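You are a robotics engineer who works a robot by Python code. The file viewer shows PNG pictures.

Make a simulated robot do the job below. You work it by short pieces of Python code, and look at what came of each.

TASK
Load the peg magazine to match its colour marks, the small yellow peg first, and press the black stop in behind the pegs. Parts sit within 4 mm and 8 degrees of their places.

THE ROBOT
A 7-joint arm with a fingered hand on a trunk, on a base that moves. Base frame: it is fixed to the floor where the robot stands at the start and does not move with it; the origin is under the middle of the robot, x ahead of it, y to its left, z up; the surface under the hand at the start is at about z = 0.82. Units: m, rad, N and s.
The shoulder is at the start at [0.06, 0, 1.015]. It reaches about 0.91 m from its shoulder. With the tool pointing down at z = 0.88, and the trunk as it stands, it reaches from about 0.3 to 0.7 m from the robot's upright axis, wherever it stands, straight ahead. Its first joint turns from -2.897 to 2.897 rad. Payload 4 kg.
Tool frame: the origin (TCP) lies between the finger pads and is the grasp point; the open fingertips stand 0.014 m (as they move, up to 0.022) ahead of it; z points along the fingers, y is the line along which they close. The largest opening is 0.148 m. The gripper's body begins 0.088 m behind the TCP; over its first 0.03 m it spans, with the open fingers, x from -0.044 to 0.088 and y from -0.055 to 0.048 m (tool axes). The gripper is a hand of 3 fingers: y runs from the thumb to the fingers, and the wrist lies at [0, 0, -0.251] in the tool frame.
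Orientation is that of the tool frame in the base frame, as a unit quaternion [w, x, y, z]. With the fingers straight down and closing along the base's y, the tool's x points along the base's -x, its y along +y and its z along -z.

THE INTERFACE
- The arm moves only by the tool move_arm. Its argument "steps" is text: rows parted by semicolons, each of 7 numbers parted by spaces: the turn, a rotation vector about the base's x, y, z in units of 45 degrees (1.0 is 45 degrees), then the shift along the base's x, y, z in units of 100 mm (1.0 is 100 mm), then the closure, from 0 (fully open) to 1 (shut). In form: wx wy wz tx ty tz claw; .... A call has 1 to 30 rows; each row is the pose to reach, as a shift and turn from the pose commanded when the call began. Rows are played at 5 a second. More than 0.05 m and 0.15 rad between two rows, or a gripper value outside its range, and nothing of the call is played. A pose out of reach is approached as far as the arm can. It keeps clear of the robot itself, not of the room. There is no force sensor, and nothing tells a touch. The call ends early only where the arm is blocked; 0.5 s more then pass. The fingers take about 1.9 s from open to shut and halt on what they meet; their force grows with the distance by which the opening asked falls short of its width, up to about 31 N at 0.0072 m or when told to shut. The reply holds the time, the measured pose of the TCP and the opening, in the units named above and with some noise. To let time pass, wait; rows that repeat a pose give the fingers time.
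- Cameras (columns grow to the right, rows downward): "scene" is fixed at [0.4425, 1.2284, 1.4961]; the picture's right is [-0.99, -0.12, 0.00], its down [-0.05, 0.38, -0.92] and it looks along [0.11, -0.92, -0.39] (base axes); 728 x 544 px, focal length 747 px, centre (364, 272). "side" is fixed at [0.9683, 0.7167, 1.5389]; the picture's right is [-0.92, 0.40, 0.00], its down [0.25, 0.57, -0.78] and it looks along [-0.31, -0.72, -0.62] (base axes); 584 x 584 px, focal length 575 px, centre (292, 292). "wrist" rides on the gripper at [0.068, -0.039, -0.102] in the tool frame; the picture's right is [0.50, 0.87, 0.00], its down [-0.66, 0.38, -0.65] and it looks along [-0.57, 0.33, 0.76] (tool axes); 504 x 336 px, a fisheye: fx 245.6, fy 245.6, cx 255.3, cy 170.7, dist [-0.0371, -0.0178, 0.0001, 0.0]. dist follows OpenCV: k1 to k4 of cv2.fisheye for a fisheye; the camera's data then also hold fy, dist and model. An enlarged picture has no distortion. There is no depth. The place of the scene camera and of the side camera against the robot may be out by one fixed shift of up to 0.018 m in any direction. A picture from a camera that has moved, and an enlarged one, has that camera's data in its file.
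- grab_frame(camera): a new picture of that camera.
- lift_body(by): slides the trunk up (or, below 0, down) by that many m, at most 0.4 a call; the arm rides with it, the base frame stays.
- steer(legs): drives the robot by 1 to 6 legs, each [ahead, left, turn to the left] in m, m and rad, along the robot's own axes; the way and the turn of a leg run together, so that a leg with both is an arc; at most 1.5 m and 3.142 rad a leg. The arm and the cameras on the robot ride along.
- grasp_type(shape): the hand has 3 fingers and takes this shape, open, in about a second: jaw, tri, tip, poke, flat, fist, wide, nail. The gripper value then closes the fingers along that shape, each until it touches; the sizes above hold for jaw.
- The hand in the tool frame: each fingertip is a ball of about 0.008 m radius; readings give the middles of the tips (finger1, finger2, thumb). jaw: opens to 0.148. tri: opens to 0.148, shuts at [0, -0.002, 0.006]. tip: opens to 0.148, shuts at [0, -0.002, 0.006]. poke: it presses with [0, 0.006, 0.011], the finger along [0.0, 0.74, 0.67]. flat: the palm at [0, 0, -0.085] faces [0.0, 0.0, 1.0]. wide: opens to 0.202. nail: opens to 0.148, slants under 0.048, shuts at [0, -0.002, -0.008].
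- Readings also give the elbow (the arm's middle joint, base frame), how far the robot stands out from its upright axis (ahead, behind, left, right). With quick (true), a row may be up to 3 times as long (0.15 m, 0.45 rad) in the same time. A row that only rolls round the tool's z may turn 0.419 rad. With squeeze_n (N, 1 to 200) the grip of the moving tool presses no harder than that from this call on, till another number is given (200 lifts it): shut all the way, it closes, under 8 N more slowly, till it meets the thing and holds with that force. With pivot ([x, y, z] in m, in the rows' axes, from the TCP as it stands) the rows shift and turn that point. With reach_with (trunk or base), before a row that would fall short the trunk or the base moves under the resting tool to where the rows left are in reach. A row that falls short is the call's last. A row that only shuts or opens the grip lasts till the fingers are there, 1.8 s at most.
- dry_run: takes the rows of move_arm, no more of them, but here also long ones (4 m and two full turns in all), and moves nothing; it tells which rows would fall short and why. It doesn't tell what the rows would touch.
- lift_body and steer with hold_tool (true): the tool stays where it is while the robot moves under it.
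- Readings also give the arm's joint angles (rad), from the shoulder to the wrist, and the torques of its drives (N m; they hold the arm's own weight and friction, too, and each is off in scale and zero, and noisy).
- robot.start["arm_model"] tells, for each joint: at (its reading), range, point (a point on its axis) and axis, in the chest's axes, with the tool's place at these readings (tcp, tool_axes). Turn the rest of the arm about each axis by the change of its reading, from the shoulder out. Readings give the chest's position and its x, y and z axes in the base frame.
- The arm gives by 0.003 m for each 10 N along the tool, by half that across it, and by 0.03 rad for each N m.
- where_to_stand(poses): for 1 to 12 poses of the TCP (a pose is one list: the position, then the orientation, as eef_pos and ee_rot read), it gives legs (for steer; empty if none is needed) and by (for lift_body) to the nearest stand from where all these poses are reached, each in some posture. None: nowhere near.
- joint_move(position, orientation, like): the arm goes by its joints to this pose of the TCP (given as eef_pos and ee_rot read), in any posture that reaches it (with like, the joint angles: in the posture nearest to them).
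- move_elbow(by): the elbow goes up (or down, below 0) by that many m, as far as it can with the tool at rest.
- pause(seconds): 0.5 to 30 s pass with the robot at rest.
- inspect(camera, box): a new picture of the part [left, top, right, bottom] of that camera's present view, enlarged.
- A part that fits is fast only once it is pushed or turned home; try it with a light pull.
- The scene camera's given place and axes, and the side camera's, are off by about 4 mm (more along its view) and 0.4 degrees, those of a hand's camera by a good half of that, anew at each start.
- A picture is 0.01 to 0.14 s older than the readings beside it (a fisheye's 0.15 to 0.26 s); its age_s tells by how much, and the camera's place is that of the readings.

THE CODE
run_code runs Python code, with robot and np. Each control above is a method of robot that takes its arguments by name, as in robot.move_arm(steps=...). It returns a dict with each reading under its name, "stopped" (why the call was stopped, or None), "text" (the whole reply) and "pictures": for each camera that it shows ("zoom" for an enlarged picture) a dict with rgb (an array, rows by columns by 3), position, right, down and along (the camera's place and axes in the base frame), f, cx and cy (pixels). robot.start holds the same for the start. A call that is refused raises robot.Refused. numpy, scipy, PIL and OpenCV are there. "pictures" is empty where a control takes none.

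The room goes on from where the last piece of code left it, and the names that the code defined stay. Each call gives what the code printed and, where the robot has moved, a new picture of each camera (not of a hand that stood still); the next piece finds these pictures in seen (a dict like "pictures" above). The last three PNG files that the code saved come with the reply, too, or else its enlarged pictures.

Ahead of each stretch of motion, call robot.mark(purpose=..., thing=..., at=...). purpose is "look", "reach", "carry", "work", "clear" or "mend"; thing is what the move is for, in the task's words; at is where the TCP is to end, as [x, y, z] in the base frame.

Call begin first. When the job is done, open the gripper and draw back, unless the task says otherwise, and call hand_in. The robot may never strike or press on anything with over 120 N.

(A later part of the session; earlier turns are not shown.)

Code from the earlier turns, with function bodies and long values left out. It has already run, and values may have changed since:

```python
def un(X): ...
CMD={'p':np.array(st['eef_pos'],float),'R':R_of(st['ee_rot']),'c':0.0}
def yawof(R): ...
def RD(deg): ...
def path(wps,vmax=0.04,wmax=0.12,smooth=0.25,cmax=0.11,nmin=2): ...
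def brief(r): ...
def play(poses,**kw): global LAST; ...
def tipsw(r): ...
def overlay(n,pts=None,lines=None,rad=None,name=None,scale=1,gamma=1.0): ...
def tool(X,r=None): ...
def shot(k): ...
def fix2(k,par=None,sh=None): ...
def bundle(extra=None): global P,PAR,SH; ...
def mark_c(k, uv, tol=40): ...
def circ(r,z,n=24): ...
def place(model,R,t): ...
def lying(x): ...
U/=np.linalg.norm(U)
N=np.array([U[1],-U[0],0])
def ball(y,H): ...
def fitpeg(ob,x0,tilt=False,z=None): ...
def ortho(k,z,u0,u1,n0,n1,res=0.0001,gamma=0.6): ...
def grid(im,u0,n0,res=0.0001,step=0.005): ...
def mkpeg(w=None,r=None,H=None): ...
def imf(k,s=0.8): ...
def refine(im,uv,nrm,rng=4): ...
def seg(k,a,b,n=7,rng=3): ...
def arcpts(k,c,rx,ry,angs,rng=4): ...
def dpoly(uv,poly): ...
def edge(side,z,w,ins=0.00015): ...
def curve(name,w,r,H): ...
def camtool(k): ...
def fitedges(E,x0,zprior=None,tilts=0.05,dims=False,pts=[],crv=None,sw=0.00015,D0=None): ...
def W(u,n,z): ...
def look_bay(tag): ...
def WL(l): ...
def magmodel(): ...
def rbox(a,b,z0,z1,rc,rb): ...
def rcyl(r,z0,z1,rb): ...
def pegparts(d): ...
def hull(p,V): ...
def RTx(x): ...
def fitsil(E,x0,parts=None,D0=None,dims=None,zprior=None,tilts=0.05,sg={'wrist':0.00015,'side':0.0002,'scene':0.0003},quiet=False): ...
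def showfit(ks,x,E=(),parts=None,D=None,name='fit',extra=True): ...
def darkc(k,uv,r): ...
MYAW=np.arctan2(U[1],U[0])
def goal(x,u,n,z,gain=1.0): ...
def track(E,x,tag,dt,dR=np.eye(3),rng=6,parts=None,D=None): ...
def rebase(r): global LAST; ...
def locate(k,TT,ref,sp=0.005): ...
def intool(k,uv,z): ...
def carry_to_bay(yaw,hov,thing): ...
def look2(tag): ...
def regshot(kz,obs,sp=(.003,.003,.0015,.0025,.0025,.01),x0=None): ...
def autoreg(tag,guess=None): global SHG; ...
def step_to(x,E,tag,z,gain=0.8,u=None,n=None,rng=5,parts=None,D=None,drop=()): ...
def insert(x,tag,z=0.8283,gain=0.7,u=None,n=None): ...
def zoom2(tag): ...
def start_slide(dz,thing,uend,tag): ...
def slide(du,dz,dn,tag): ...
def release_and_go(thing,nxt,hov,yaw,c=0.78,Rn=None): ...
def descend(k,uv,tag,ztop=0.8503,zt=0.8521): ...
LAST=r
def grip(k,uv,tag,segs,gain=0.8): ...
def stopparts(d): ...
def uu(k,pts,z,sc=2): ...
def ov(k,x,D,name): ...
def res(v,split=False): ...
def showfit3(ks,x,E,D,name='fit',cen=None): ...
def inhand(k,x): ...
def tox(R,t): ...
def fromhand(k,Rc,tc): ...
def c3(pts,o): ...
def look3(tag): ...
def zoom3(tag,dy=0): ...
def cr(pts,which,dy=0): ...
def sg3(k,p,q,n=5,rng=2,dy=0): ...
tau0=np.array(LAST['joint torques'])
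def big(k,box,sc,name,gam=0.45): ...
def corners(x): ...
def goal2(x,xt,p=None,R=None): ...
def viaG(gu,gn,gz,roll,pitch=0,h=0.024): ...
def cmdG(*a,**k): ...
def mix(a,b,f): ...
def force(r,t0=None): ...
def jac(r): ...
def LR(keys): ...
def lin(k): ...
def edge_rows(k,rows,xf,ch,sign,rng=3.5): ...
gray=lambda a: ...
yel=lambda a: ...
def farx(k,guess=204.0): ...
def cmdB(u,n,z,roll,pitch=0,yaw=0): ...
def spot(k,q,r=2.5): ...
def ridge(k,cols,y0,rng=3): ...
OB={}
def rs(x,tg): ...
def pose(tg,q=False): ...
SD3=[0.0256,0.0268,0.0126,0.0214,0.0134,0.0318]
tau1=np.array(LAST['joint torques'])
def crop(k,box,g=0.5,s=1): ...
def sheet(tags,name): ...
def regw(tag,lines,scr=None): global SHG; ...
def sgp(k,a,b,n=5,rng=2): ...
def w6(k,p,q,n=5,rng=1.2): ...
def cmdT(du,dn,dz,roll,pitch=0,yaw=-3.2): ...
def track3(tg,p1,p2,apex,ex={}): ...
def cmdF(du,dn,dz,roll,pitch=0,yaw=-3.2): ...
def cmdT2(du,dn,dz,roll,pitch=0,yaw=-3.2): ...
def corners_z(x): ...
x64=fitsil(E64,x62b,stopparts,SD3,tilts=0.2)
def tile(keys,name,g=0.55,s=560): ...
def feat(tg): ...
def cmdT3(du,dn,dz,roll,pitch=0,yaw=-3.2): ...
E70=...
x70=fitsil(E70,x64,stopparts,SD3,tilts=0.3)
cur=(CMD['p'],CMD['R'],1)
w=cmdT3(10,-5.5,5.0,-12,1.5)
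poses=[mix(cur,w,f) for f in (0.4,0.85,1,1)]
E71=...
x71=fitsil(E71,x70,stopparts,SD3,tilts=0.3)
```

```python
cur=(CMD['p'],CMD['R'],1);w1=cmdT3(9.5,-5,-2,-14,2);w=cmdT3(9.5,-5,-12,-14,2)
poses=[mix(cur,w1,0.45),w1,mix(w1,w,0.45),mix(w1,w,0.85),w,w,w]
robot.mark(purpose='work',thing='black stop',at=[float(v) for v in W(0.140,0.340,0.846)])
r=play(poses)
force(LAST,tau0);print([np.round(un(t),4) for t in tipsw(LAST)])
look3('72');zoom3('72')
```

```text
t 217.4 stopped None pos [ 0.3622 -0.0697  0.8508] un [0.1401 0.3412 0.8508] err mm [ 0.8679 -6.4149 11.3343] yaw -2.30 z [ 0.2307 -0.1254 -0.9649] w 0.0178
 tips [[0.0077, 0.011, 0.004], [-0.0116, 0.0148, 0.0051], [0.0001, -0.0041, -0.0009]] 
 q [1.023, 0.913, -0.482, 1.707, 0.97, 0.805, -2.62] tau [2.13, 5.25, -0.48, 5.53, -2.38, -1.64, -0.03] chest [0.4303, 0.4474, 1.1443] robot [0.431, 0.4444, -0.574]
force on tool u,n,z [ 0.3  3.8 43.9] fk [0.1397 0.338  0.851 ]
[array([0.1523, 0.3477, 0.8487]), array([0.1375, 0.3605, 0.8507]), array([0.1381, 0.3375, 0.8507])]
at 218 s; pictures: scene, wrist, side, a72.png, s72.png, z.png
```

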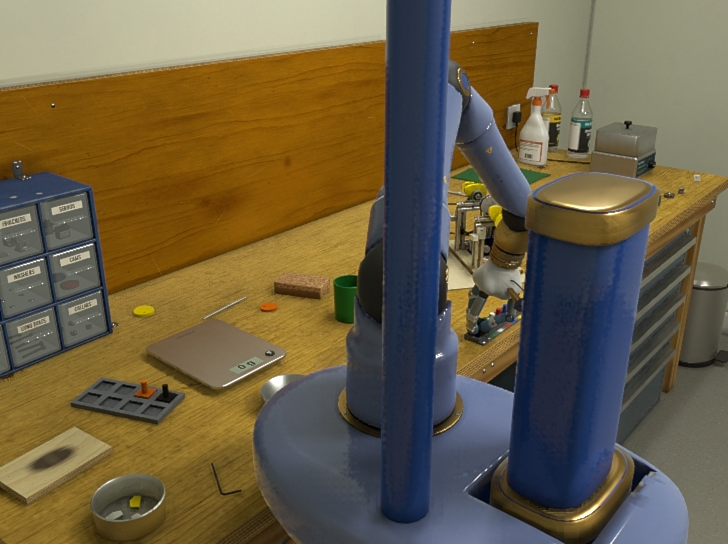

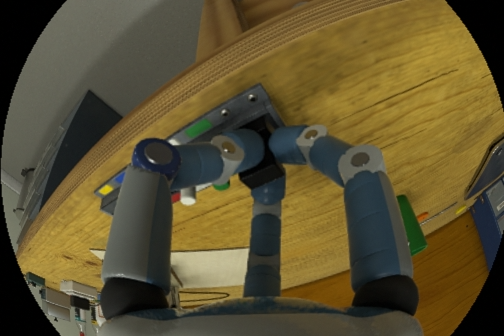

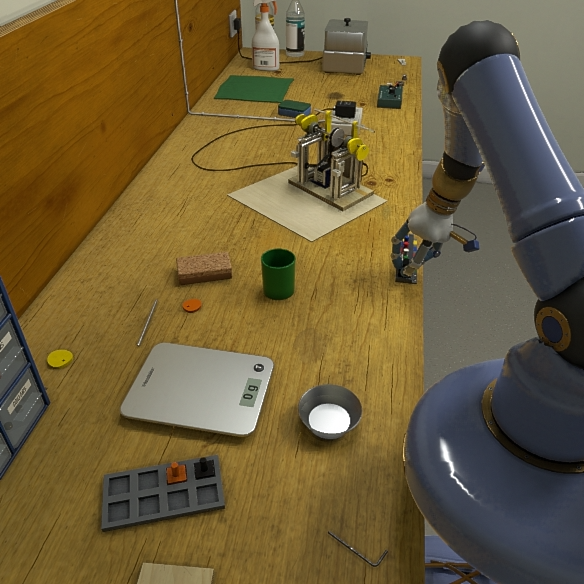

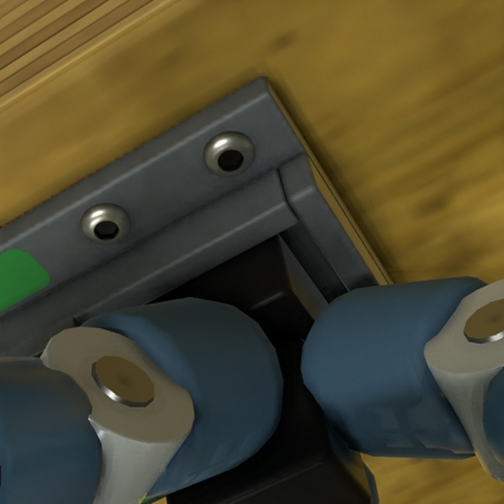

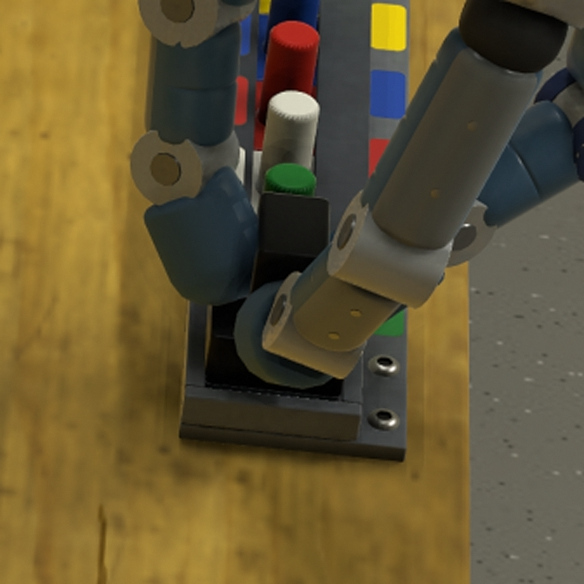

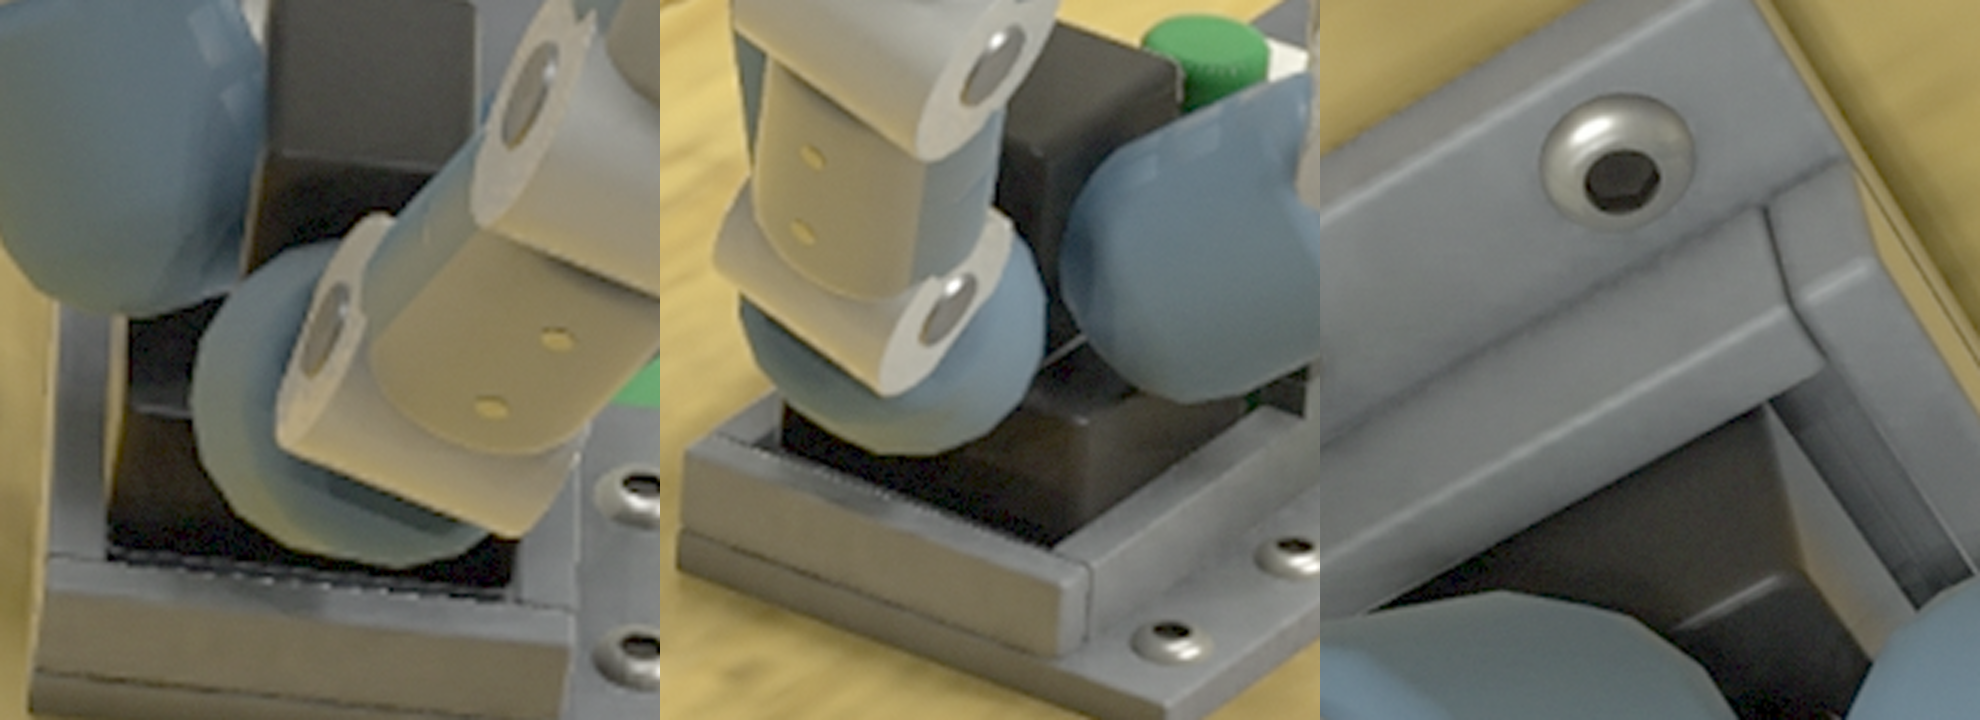

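```python
E72=[('c72','b',sg3('c72',(783,405),(781,442),4)),
('s72','b',sg3('s72',(135,548),(490,586),8,1.2)),('s72','b',sg3('s72',(520,545),(515,578),3)),('s72','b',sg3('s72',(128,325),(109,530))),
('c72','s',sg3('c72',(1070,27),(1135,48))),('c72','s',sg3('c72',(1180,75),(1179,102),3)),('s72','s',seg('s72',(268,194),(320,199),6,2)),('s72','s',sg3('s72',(477,15),(476,105)))]
x72=fitsil(E72,x70,stopparts,SD3,tilts=0.3);corners_z(x72)
showfit3(['s72','c72'],x72,E72,SD3)
print(spot('c72',cr([(1038,152)],'c')[0]),spot('c72',cr([(1080,422)],'c')[0]),OB['46']['p1'],OB['46']['p2'])
LR(['s46','s71','s72','s47'])
```

```text
un mm [136.8868 346.8197 828.4598] yaw-mag -1.68 tilt about u,n [1.1512 2.7625] dims [] rms 0.75
  res [('c72', 'b', 0.07, 0.04), ('s72', 'b', 0.18, 0.02), ('s72', 'b', 0.11, 0.05), ('s72', 'b', 0.04, 0.08), ('c72', 's', -0.07, 0.04), ('c72', 's', 0.15, 0.03), ('s72', 's', 0.26, 0.09), ('s72', 's', -0.04, 0.13)]
u 136.79 n(at rim) 346.86 yaw -1.68 roll 1.15 pitch 2.76 far z f/r 827.56 828.78 near 828.14 829.36
[265.3441 270.0353] [280.3922 359.9192] [264.7356 270.6981] [279.6221 359.7309]
at 218 s; pictures: fit.png, L.png
```

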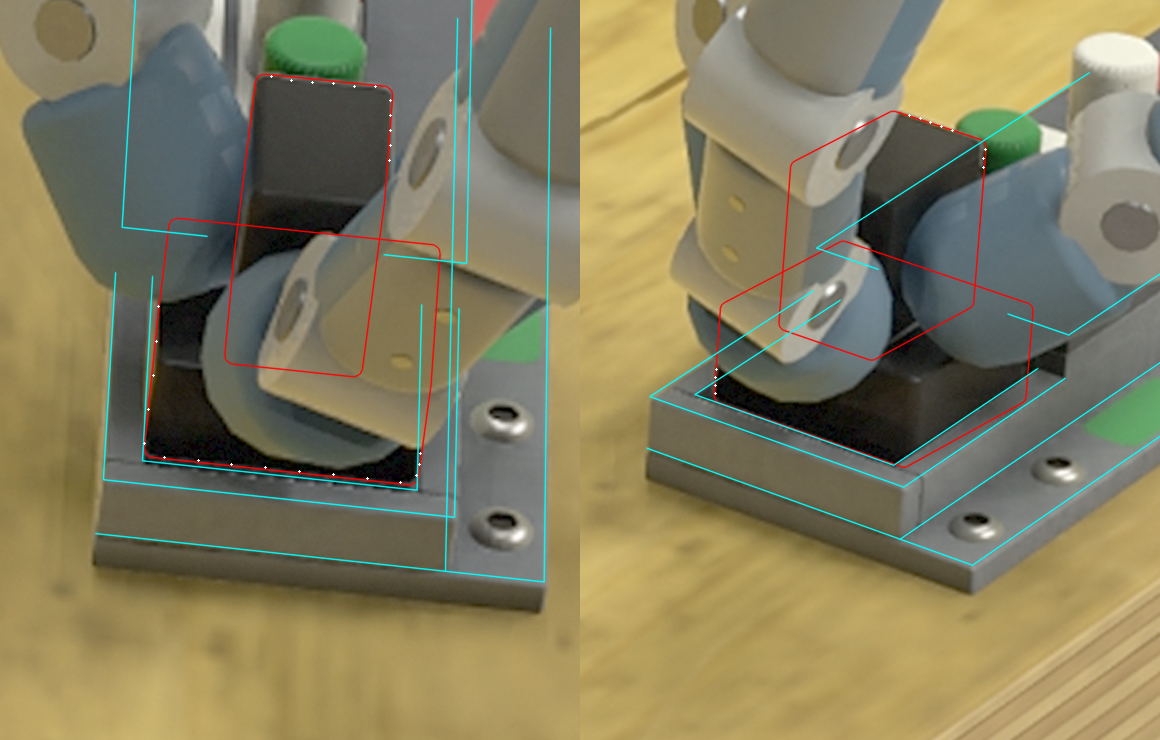

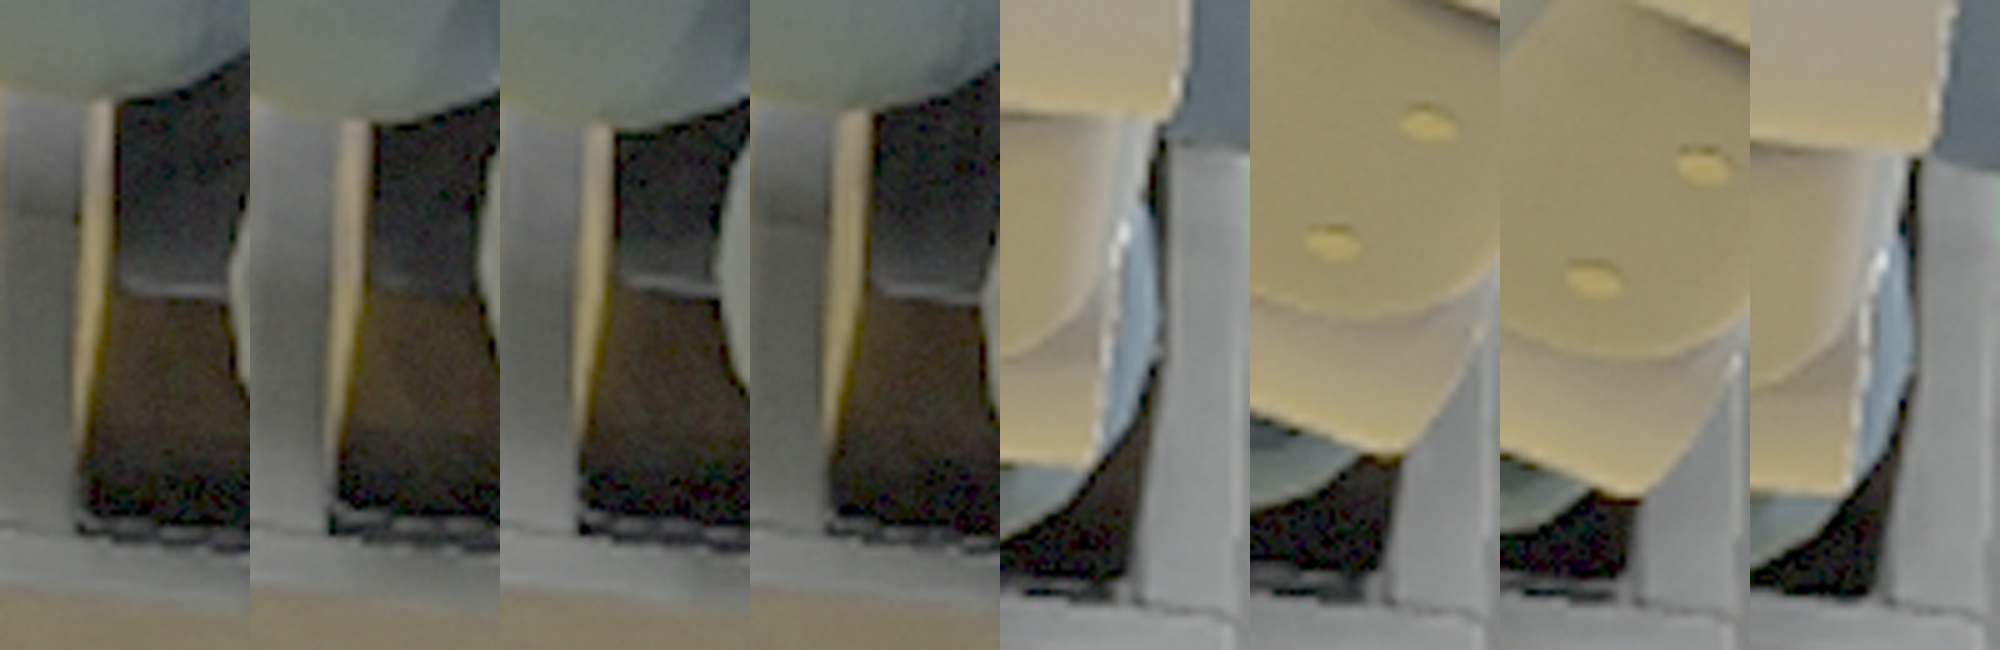

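```python
offs=(4.1*U-1.7*N+np.array([0,0,3.7]))/1000
wu=cmdT3(9.2,-4,4.5,-13,2)
CMD['p']=CMD['p']-offs;wu=(wu[0]-offs,wu[1],1)
cur=(CMD['p'],CMD['R'],1)
wh=(W(0.1395,0.3463,0.8628),RD(-3.2),1)
def wc_(a,c): return (a[0],a[1],c)
wm=mix(wu,wh,0.25);wm=(np.array([wm[0][0],wm[0][1],wu[0][2]+0.005]),wm[1],1)
poses=[mix(cur,wu,0.4),mix(cur,wu,0.85),wu,wc_(mix(wu,wm,0.3),0.83),wc_(wm,0.83),wc_(mix(wm,wh,0.4),0.83),wc_(mix(wm,wh,0.8),0.83),wc_(wh,0.83)]
for p,R,c in poses: print(np.round(un(p)*1000,1),np.round(R[:,2],2),c)
robot.mark(purpose='mend',thing='black stop',at=[float(v) for v in wh[0]])
r=play(poses)
force(LAST,tau0);print([np.round(un(t),4) for t in tipsw(LAST)])
look3('73');zoom3('73')
```

```text
[140.7 339.1 842.3] [ 0.22 -0.1  -0.97] 1
[140.6 339.5 849.7] [ 0.21 -0.1  -0.97] 1
[140.6 339.7 852.2] [ 0.21 -0.09 -0.97] 1
[140.5 340.2 853.7] [ 0.19 -0.09 -0.98] 0.83
[140.3 341.3 857.2] [ 0.16 -0.07 -0.99] 0.83
[140.  343.3 859.4] [ 0.09 -0.04 -0.99] 0.83
[139.7 345.3 861.7] [ 0.03 -0.01 -1.  ] 0.83
[139.5 346.3 862.8] [ 0.  0. -1.] 0.83
t 220.0 stopped None pos [ 0.3674 -0.0723  0.8605] un [0.1408 0.347  0.8605] err mm [ 1.259   0.6707 -2.3   ] yaw -3.08 z [ 0.007  -0.0016 -1.    ] w 0.0246
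 tips [[0.0106, 0.0121, 0.0043], [-0.0136, 0.0152, 0.0049], [0.0003, -0.0098, 0.0008]] 
 q [0.764, 0.953, -0.67, 1.665, 0.785, 0.812, -2.316] tau [-0.29, -16.68, -3.47, -4.07, -0.1, 0.07, 0.06] chest [0.431, 0.4435, 1.1441] robot [0.431, 0.4444, -0.574]
force on tool u,n,z [ 0.8  0.3 -0.1] fk [0.14   0.3474 0.8607]
[array([0.156 , 0.3522, 0.8563]), array([0.1366, 0.367 , 0.8557]), array([0.1361, 0.3384, 0.8596])]
at 220 s; pictures: scene, wrist, side, a73.png, s73.png, z.png
```

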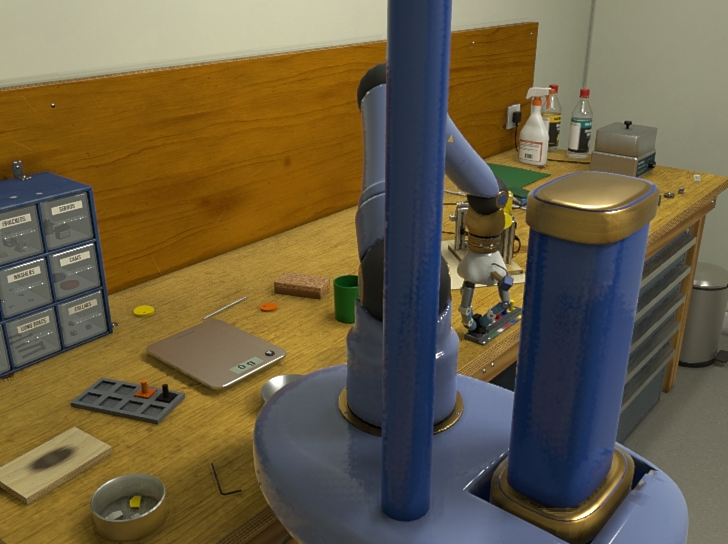

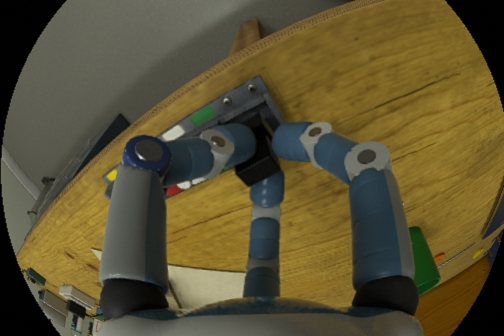

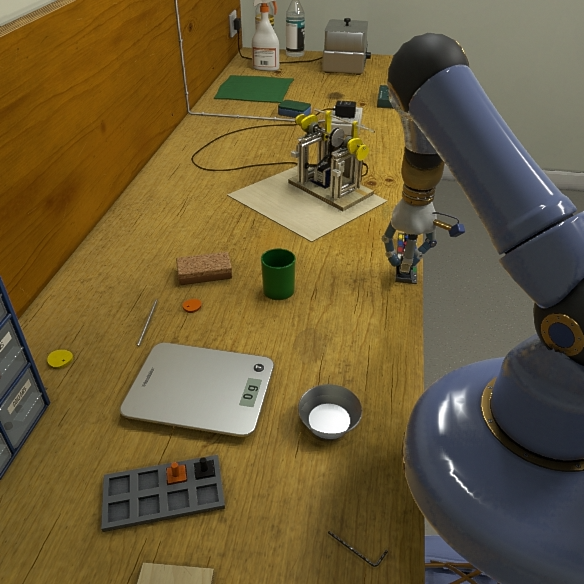

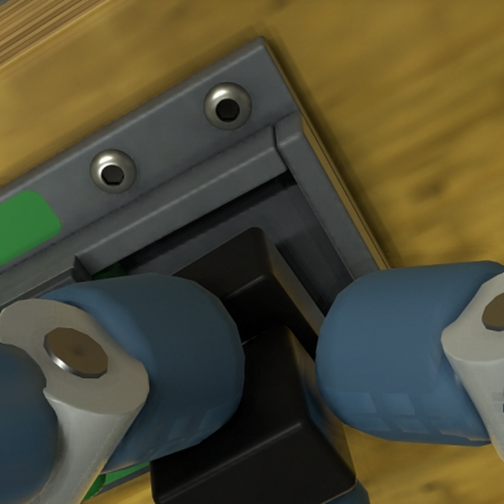

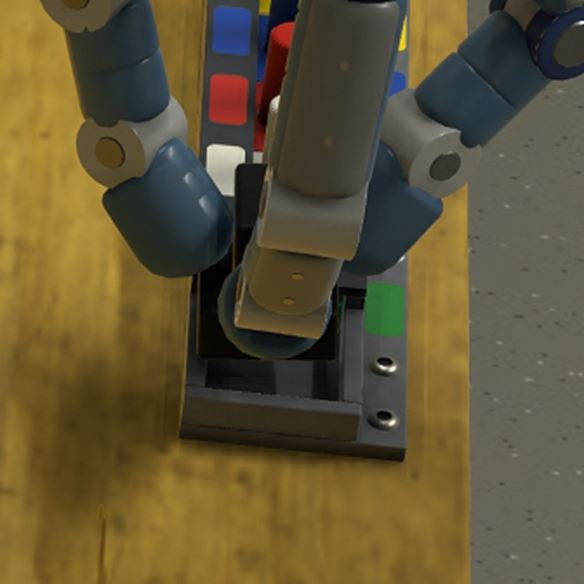

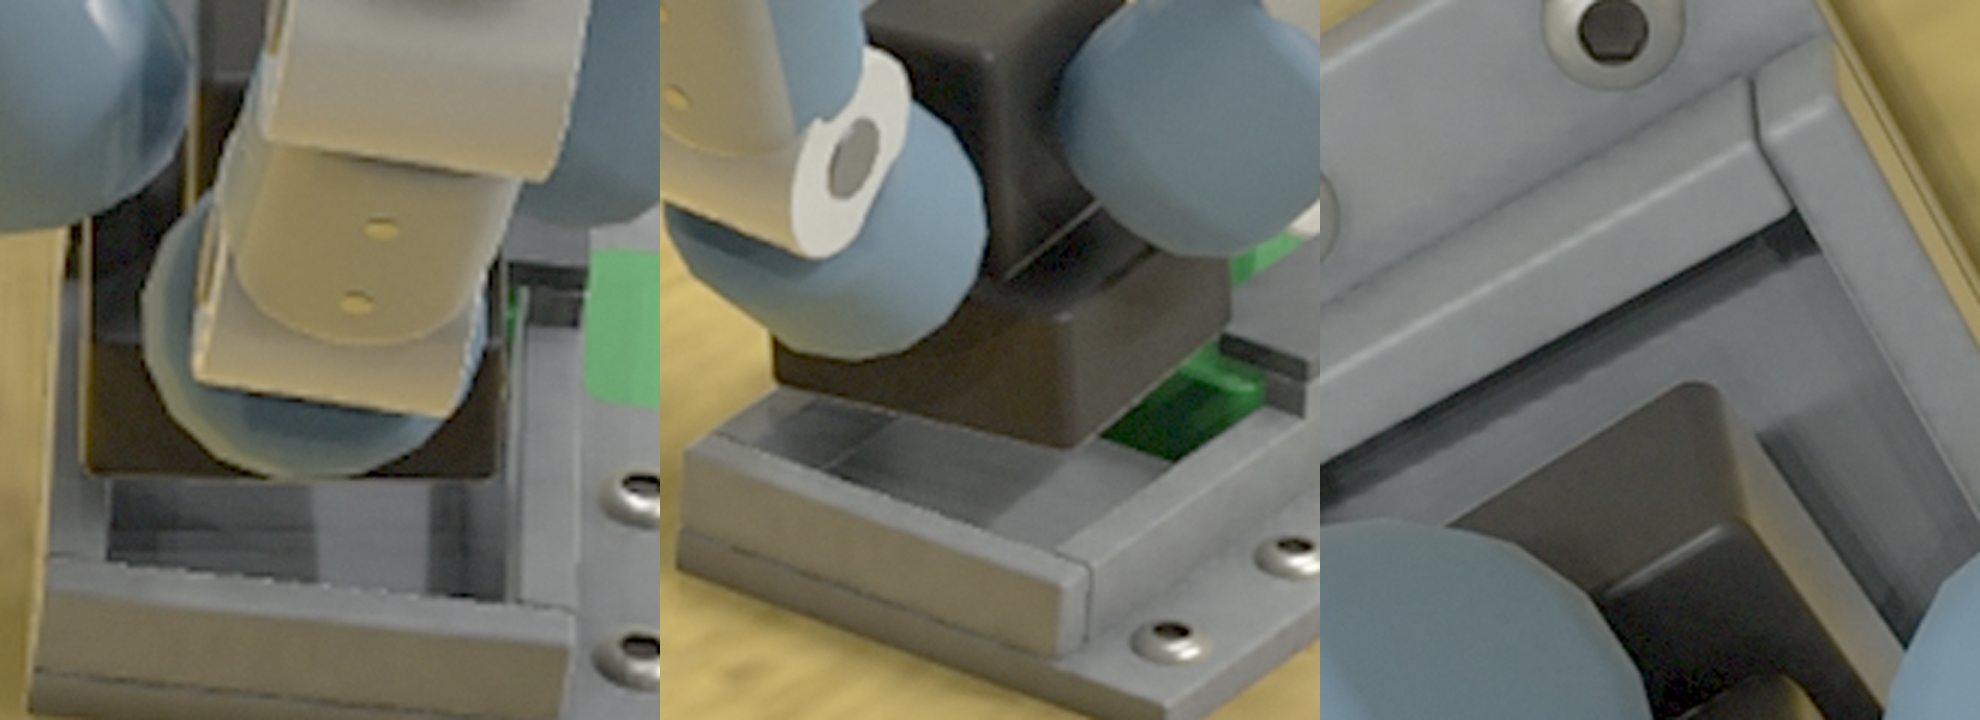

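```python
E73=[('c73','b',sg3('c73',(772,348),(774,375),3)),('c73','b',sg3('c73',(800,390),(1050,446),7)),('c73','b',sg3('c73',(1090,437),(1210,337),5)),('c73','b',sg3('c73',(1229,265),(1229,312),3)),
('s73','b',sg3('s73',(105,475),(220,476),4)),('s73','b',sg3('s73',(400,478),(485,478),4)),('s73','b',sg3('s73',(503,360),(501,465),4)),('s73','b',sg3('s73',(80,250),(81,450))),('s73','s',seg('s73',(241,164),(262,164),4,2))]
x0=np.array(list(W(0.138,0.350,0.836))+[MYAW,np.radians(6),0])
x73=fitsil(E73,x0,stopparts,SD3,tilts=0.3);corners_z(x73)
showfit3(['s73','c73'],x73,E73,SD3)
R,t=RTx(x73);print('tips in stop frame',np.round((tipsw(LAST)-t)@R*1000,1))
```

```text
un mm [134.8242 349.5008 835.0962] yaw-mag 2.80 tilt about u,n [ 5.3077 -0.9696] dims [] rms 0.69
  res [('c73', 'b', 0.11, 0.04), ('c73', 'b', 0.11, 0.08), ('c73', 'b', 0.04, 0.14), ('c73', 'b', 0.0, 0.05), ('s73', 'b', 0.12, 0.11), ('s73', 'b', -0.01, 0.05), ('s73', 'b', -0.04, 0.27), ('s73', 'b', -0.05, 0.09), ('s73', 's', 0.21, 0.05)]
u 134.86 n(at rim) 349.69 yaw 2.80 roll 5.31 pitch -0.97 far z f/r 834.01 833.69 near 836.50 836.18
tips in stop frame [[ 20.8  -1.7  21.7]
 [  0.7 -15.6  22.2]
 [  1.5  13.3  23.4]]
at 220 s; pictures: fit.png
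```

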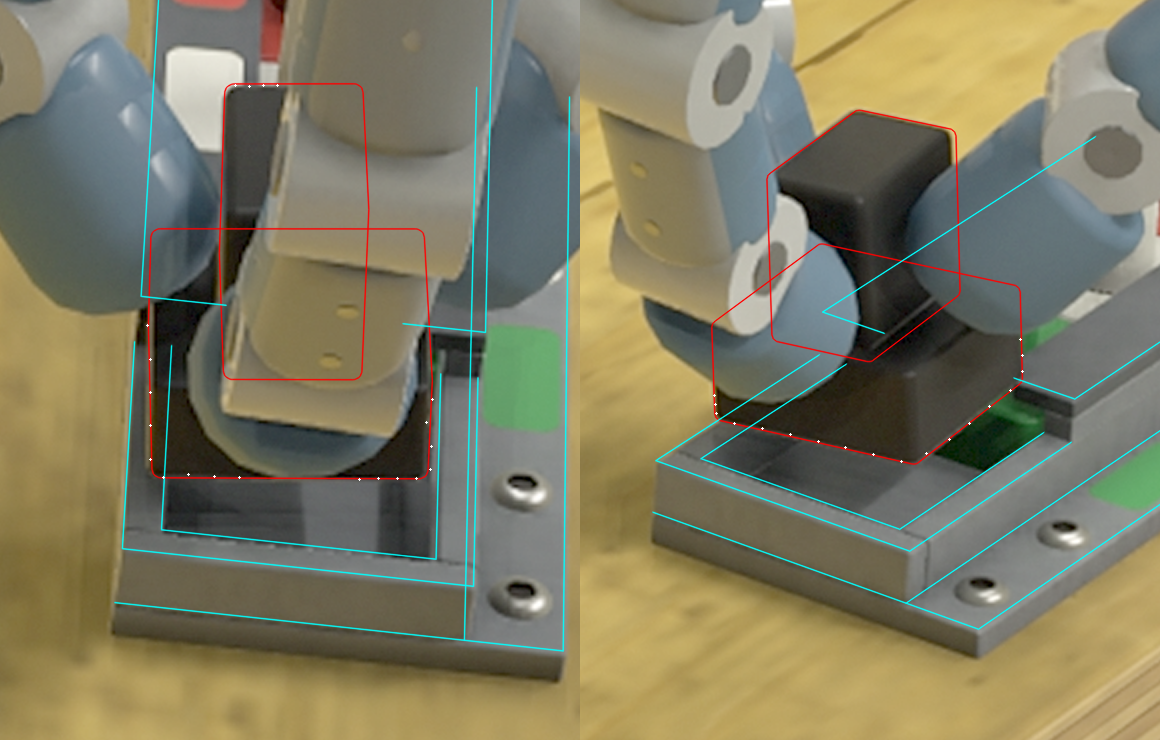

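```python
BASE=(x73.copy(),CMD['p'].copy(),CMD['R'].copy())
hold=[(CMD['p'],CMD['R'],0.92),(CMD['p'],CMD['R'],1),(CMD['p'],CMD['R'],1)]
w1=(CMD['p']+0.002*U-0.0015*N+[0,0,0.008],CMD['R'],1,0.008)
w2=cmdB(0.1383,0.3473,0.8435,0,0,-90);w3=cmdB(0.1383,0.3473,0.839,0,0,-90)
c0=CMD['c'];CMD['c']=1;poses=path([w1,w2,w3+(0.008,)],wmax=0.135,smooth=0.15);CMD['c']=c0
for p,R,c in poses:
    dR=R@BASE[2].T;t=p+dR@(x73[:3]-BASE[1]);print(np.round(un(t)*1000,1),'%.1f'%yawof(R),np.round(R[:,2],3))
robot.mark(purpose='carry',thing='black stop',at=[float(v) for v in w3[0]])
r=play(hold+poses,squeeze_n=6)
force(LAST,tau1);print([np.round(un(t),4) for t in tipsw(LAST)])
look3('74');zoom3('74',dy=-20)
```

```text
[135.6 348.9 838.2] -3.2 [ 0.  0. -1.]
[136.6 348.1 842.8] -6.0 [ 0.001 -0.003 -1.   ]
[136.4 348.1 843.2] -13.4 [ 0.003 -0.011 -1.   ]
[136.1 348.2 843.2] -21.0 [ 0.004 -0.02  -1.   ]
[135.9 348.1 843.3] -28.6 [ 0.004 -0.028 -1.   ]
[135.9 348.  843.3] -36.2 [ 0.003 -0.037 -0.999]
[135.9 347.9 843.3] -43.9 [ 0.    -0.045 -0.999]
[135.9 347.8 843.4] -51.5 [-0.003 -0.053 -0.999]
[136.1 347.7 843.4] -59.1 [-0.008 -0.061 -0.998]
[136.4 347.5 843.4] -66.7 [-0.013 -0.067 -0.998]
[136.8 347.4 843.5] -74.4 [-0.019 -0.073 -0.997]
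[137.2 347.3 843.5] -82.0 [-0.026 -0.078 -0.997]
[137.8 347.3 843.5] -89.6 [-0.034 -0.082 -0.996]
[138.2 347.3 841.6] -95.3 [-0.04  -0.085 -0.996]
[138.3 347.3 839. ] -95.9 [-0.041 -0.085 -0.996]
t 224.6 stopped None pos [ 0.3731 -0.0694  0.8637] un [0.1463 0.3502 0.8637] err mm [-0.0082  2.944  -2.664 ] yaw -95.64 z [-0.0446 -0.0918 -0.9948] w 0.013
 tips [[0.0104, 0.0058, 0.0057], [-0.0135, 0.0088, 0.0048], [0.0005, -0.0126, 0.0058]] 
 q [0.534, 1.044, -0.942, 1.785, 1.136, 0.836, -0.92] tau [-0.08, -16.46, -4.65, -2.87, 0.0, -0.05, -0.03] chest [0.4302, 0.4444, 1.143] robot [0.431, 0.4444, -0.574]
force on tool u,n,z [0.9 0.5 1.5] fk [0.1453 0.3517 0.8631]
[array([0.1454, 0.3621, 0.8582]), array([0.1318, 0.3423, 0.8602]), array([0.1571, 0.3449, 0.8567])]
at 225 s; pictures: scene, wrist, side, a74.png, s74.png, z.png
```

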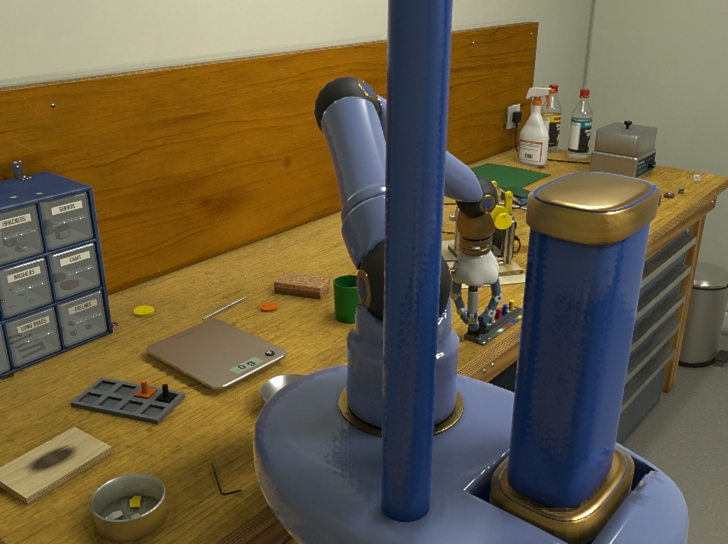

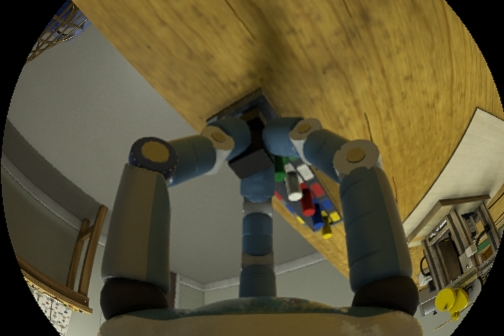

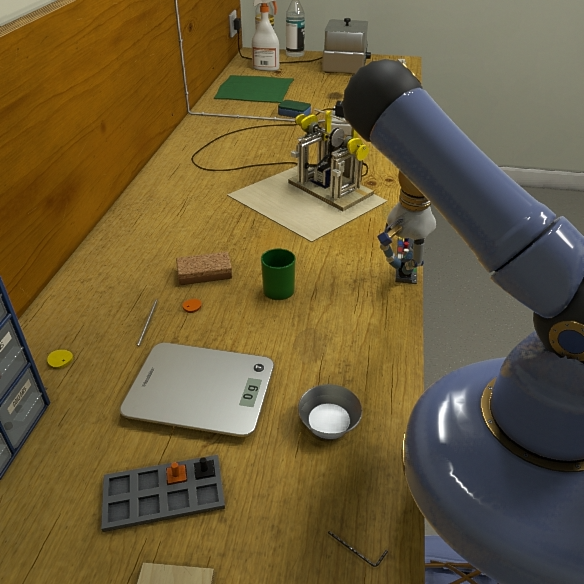

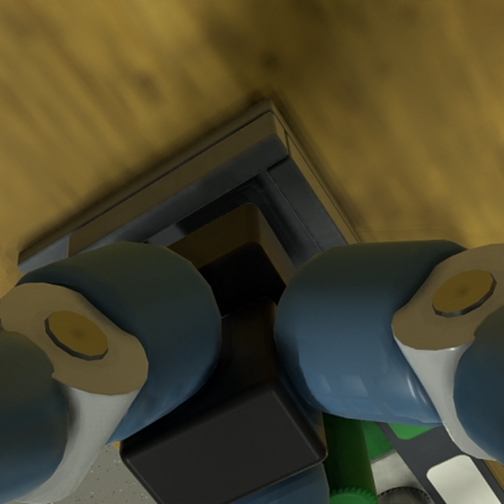

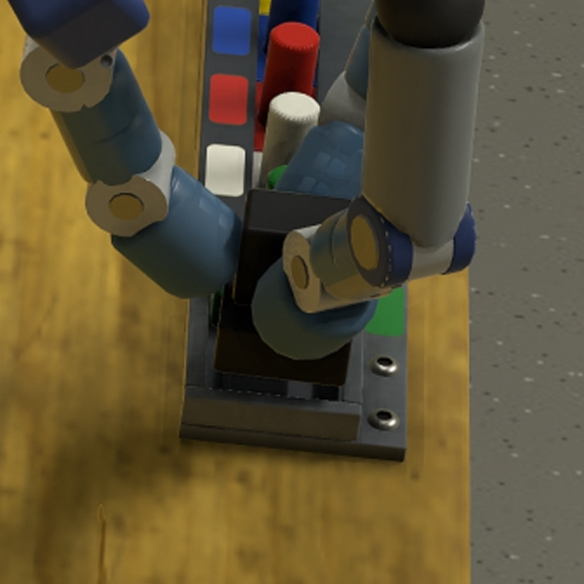

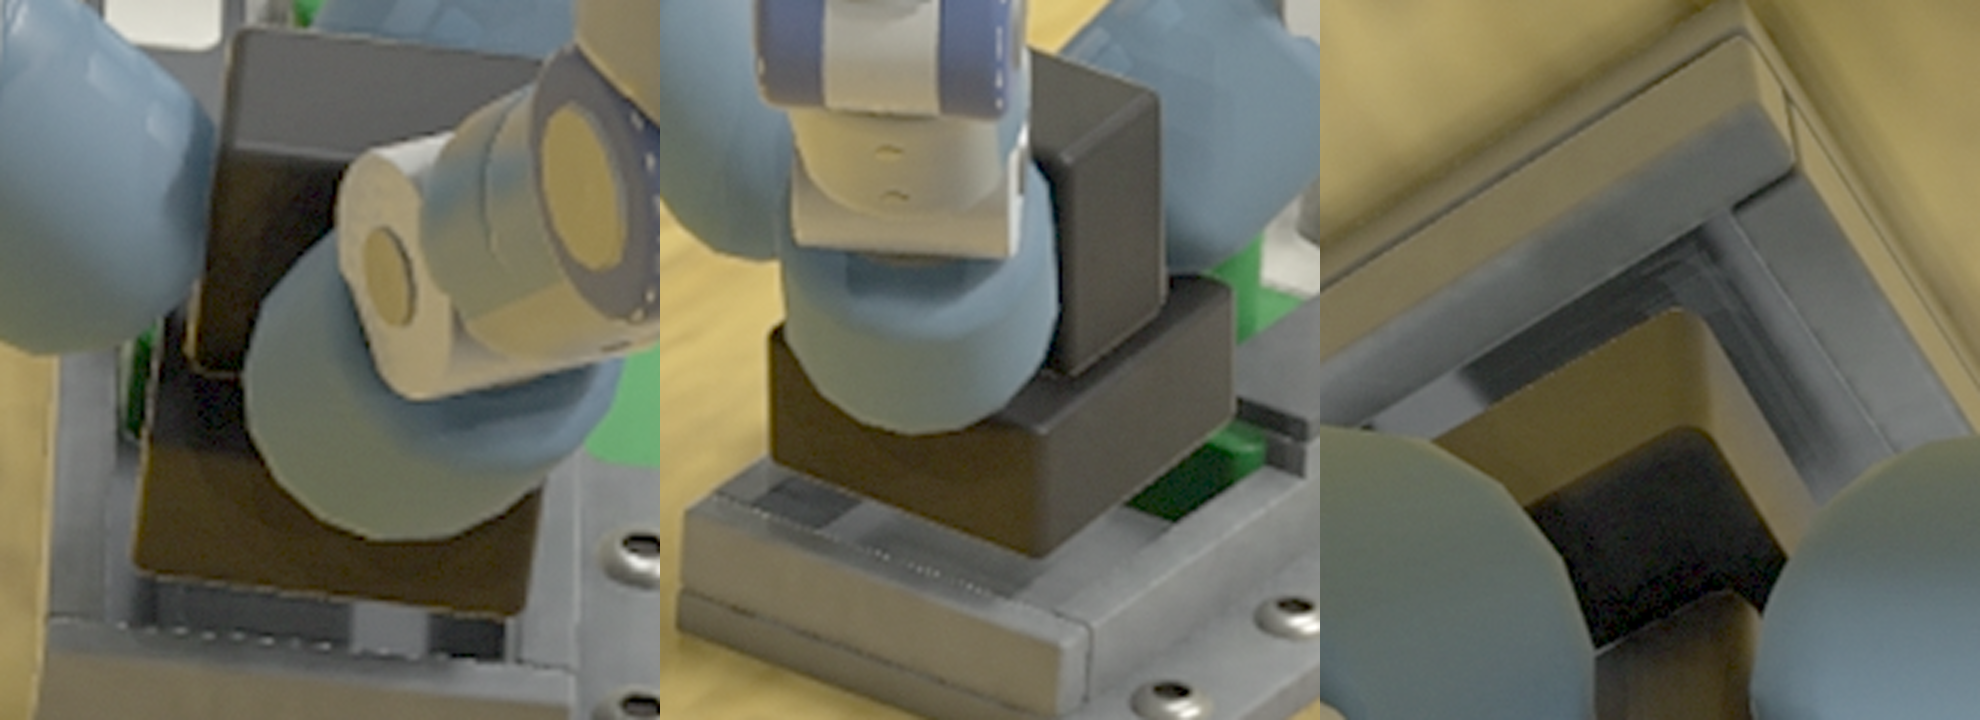

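```python
d=-20
E74=[('c74','b',sg3('c74',(770,345),(771,450),5,dy=d)),('c74','b',sg3('c74',(790,468),(1020,552),7,dy=d)),('c74','b',sg3('c74',(1060,547),(1220,427),6,dy=d)),('c74','b',sg3('c74',(1234,300),(1235,400),4,dy=d)),
('c74','s',sg3('c74',(1040,52),(1145,88),5,dy=d)),('c74','s',sg3('c74',(1162,110),(1166,260),5,dy=d)),
('s74','b',sg3('s74',(155,576),(500,616),8,dy=d)),('s74','b',sg3('s74',(541,500),(526,600),4,dy=d)),('s74','b',sg3('s74',(160,340),(135,550),6,dy=d)),('s74','s',sg3('s74',(255,29),(520,57),6,dy=d))]
x0=np.array(list(W(0.141,0.346,0.836))+[MYAW-np.pi/2,0,0])
x74=fitsil(E74,x0,stopparts,SD3,tilts=0.3)
x74d=fitsil(E74,x0,stopparts,SD3,dims=0.001,tilts=0.3)
showfit3(['s74','c74'],x74,E74,SD3)
R,t=RTx(x74);print('tips in stop frame',np.round((tipsw(LAST)-t)@R*1000,1))
```

```text
un mm [140.3604 346.0658 836.4436] yaw-mag -92.66 tilt about u,n [ 1.0998 -6.1673] dims [] rms 0.67
  res [('c74', 'b', 0.09, 0.01), ('c74', 'b', 0.25, 0.03), ('c74', 'b', -0.02, 0.16), ('c74', 'b', 0.15, 0.18), ('c74', 's', 0.04, 0.07), ('c74', 's', -0.04, 0.13), ('s74', 'b', -0.05, 0.2), ('s74', 'b', 0.04, 0.01), ('s74', 'b', 0.01, 0.17), ('s74', 's', 0.05, 0.11)]
un mm [140.6721 345.8985 836.4456] yaw-mag -93.29 tilt about u,n [ 1.6485 -5.612 ] dims [25.5419 26.438  12.7042 21.6348 13.5355 31.7226] rms 0.60
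  res [('c74', 'b', 0.04, 0.02), ('c74', 'b', 0.2, 0.04), ('c74', 'b', -0.02, 0.16), ('c74', 'b', 0.02, 0.18), ('c74', 's', 0.0, 0.07), ('c74', 's', -0.01, 0.12), ('s74', 'b', -0.08, 0.2), ('s74', 'b', 0.0, 0.03), ('s74', 'b', -0.01, 0.16), ('s74', 's', 0.0, 0.11)]
tips in stop frame [[ 15.5   3.4  22.5]
 [ -3.7 -11.2  22.7]
 [ -2.3  14.3  21.9]]
at 225 s; pictures: fit.png
```

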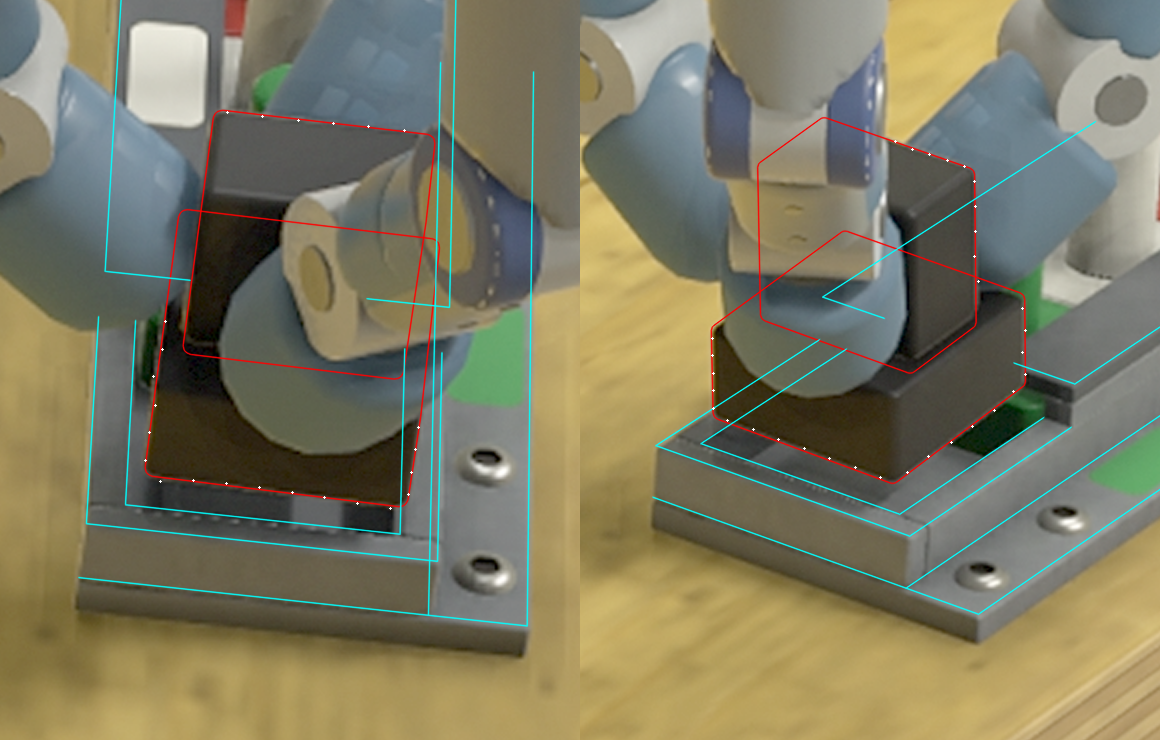

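```python
xa=x74.copy();xa[3]+=np.radians(0.6)
BASE=(xa,CMD['p'].copy(),CMD['R'].copy())
cur=(CMD['p'],CMD['R'],1);w1=cmdB(0.1386,0.3472,0.8355,0,-2.5,-90);w=cmdB(0.1382,0.3473,0.8322,0,-2,-90)
poses=[mix(cur,w1,0.4),w1,mix(w1,w,0.7),w,w]
robot.mark(purpose='carry',thing='black stop',at=[float(v) for v in w[0]])
r=play(poses)
force(LAST,tau1);print([np.round(un(t),4) for t in tipsw(LAST)])
look3('75');zoom3('75',dy=-20)
```

```text
t 225.7 stopped None pos [ 0.3704 -0.0762  0.8607] un [0.1391 0.3516 0.8607] err mm [-0.9682 -0.0216 -1.6919] yaw -93.69 z [ 0.0106 -0.0444 -0.999 ] w 0.0129
 tips [[0.0104, 0.0058, 0.0057], [-0.0135, 0.0088, 0.0048], [0.0005, -0.0126, 0.0058]] 
 q [0.6, 1.07, -0.922, 1.7, 1.096, 0.925, -0.923] tau [-0.13, -17.18, -4.62, -3.07, 0.05, 0.02, 0.0] chest [0.43, 0.4443, 1.143] robot [0.431, 0.4444, -0.574]
force on tool u,n,z [ 0.5  0.1 -0. ] fk [0.1392 0.3513 0.8598]
[array([0.139 , 0.3637, 0.8554]), array([0.1247, 0.3444, 0.8561]), array([0.1501, 0.3461, 0.8544])]
at 226 s; pictures: scene, wrist, side, a75.png, s75.png, z.png
```

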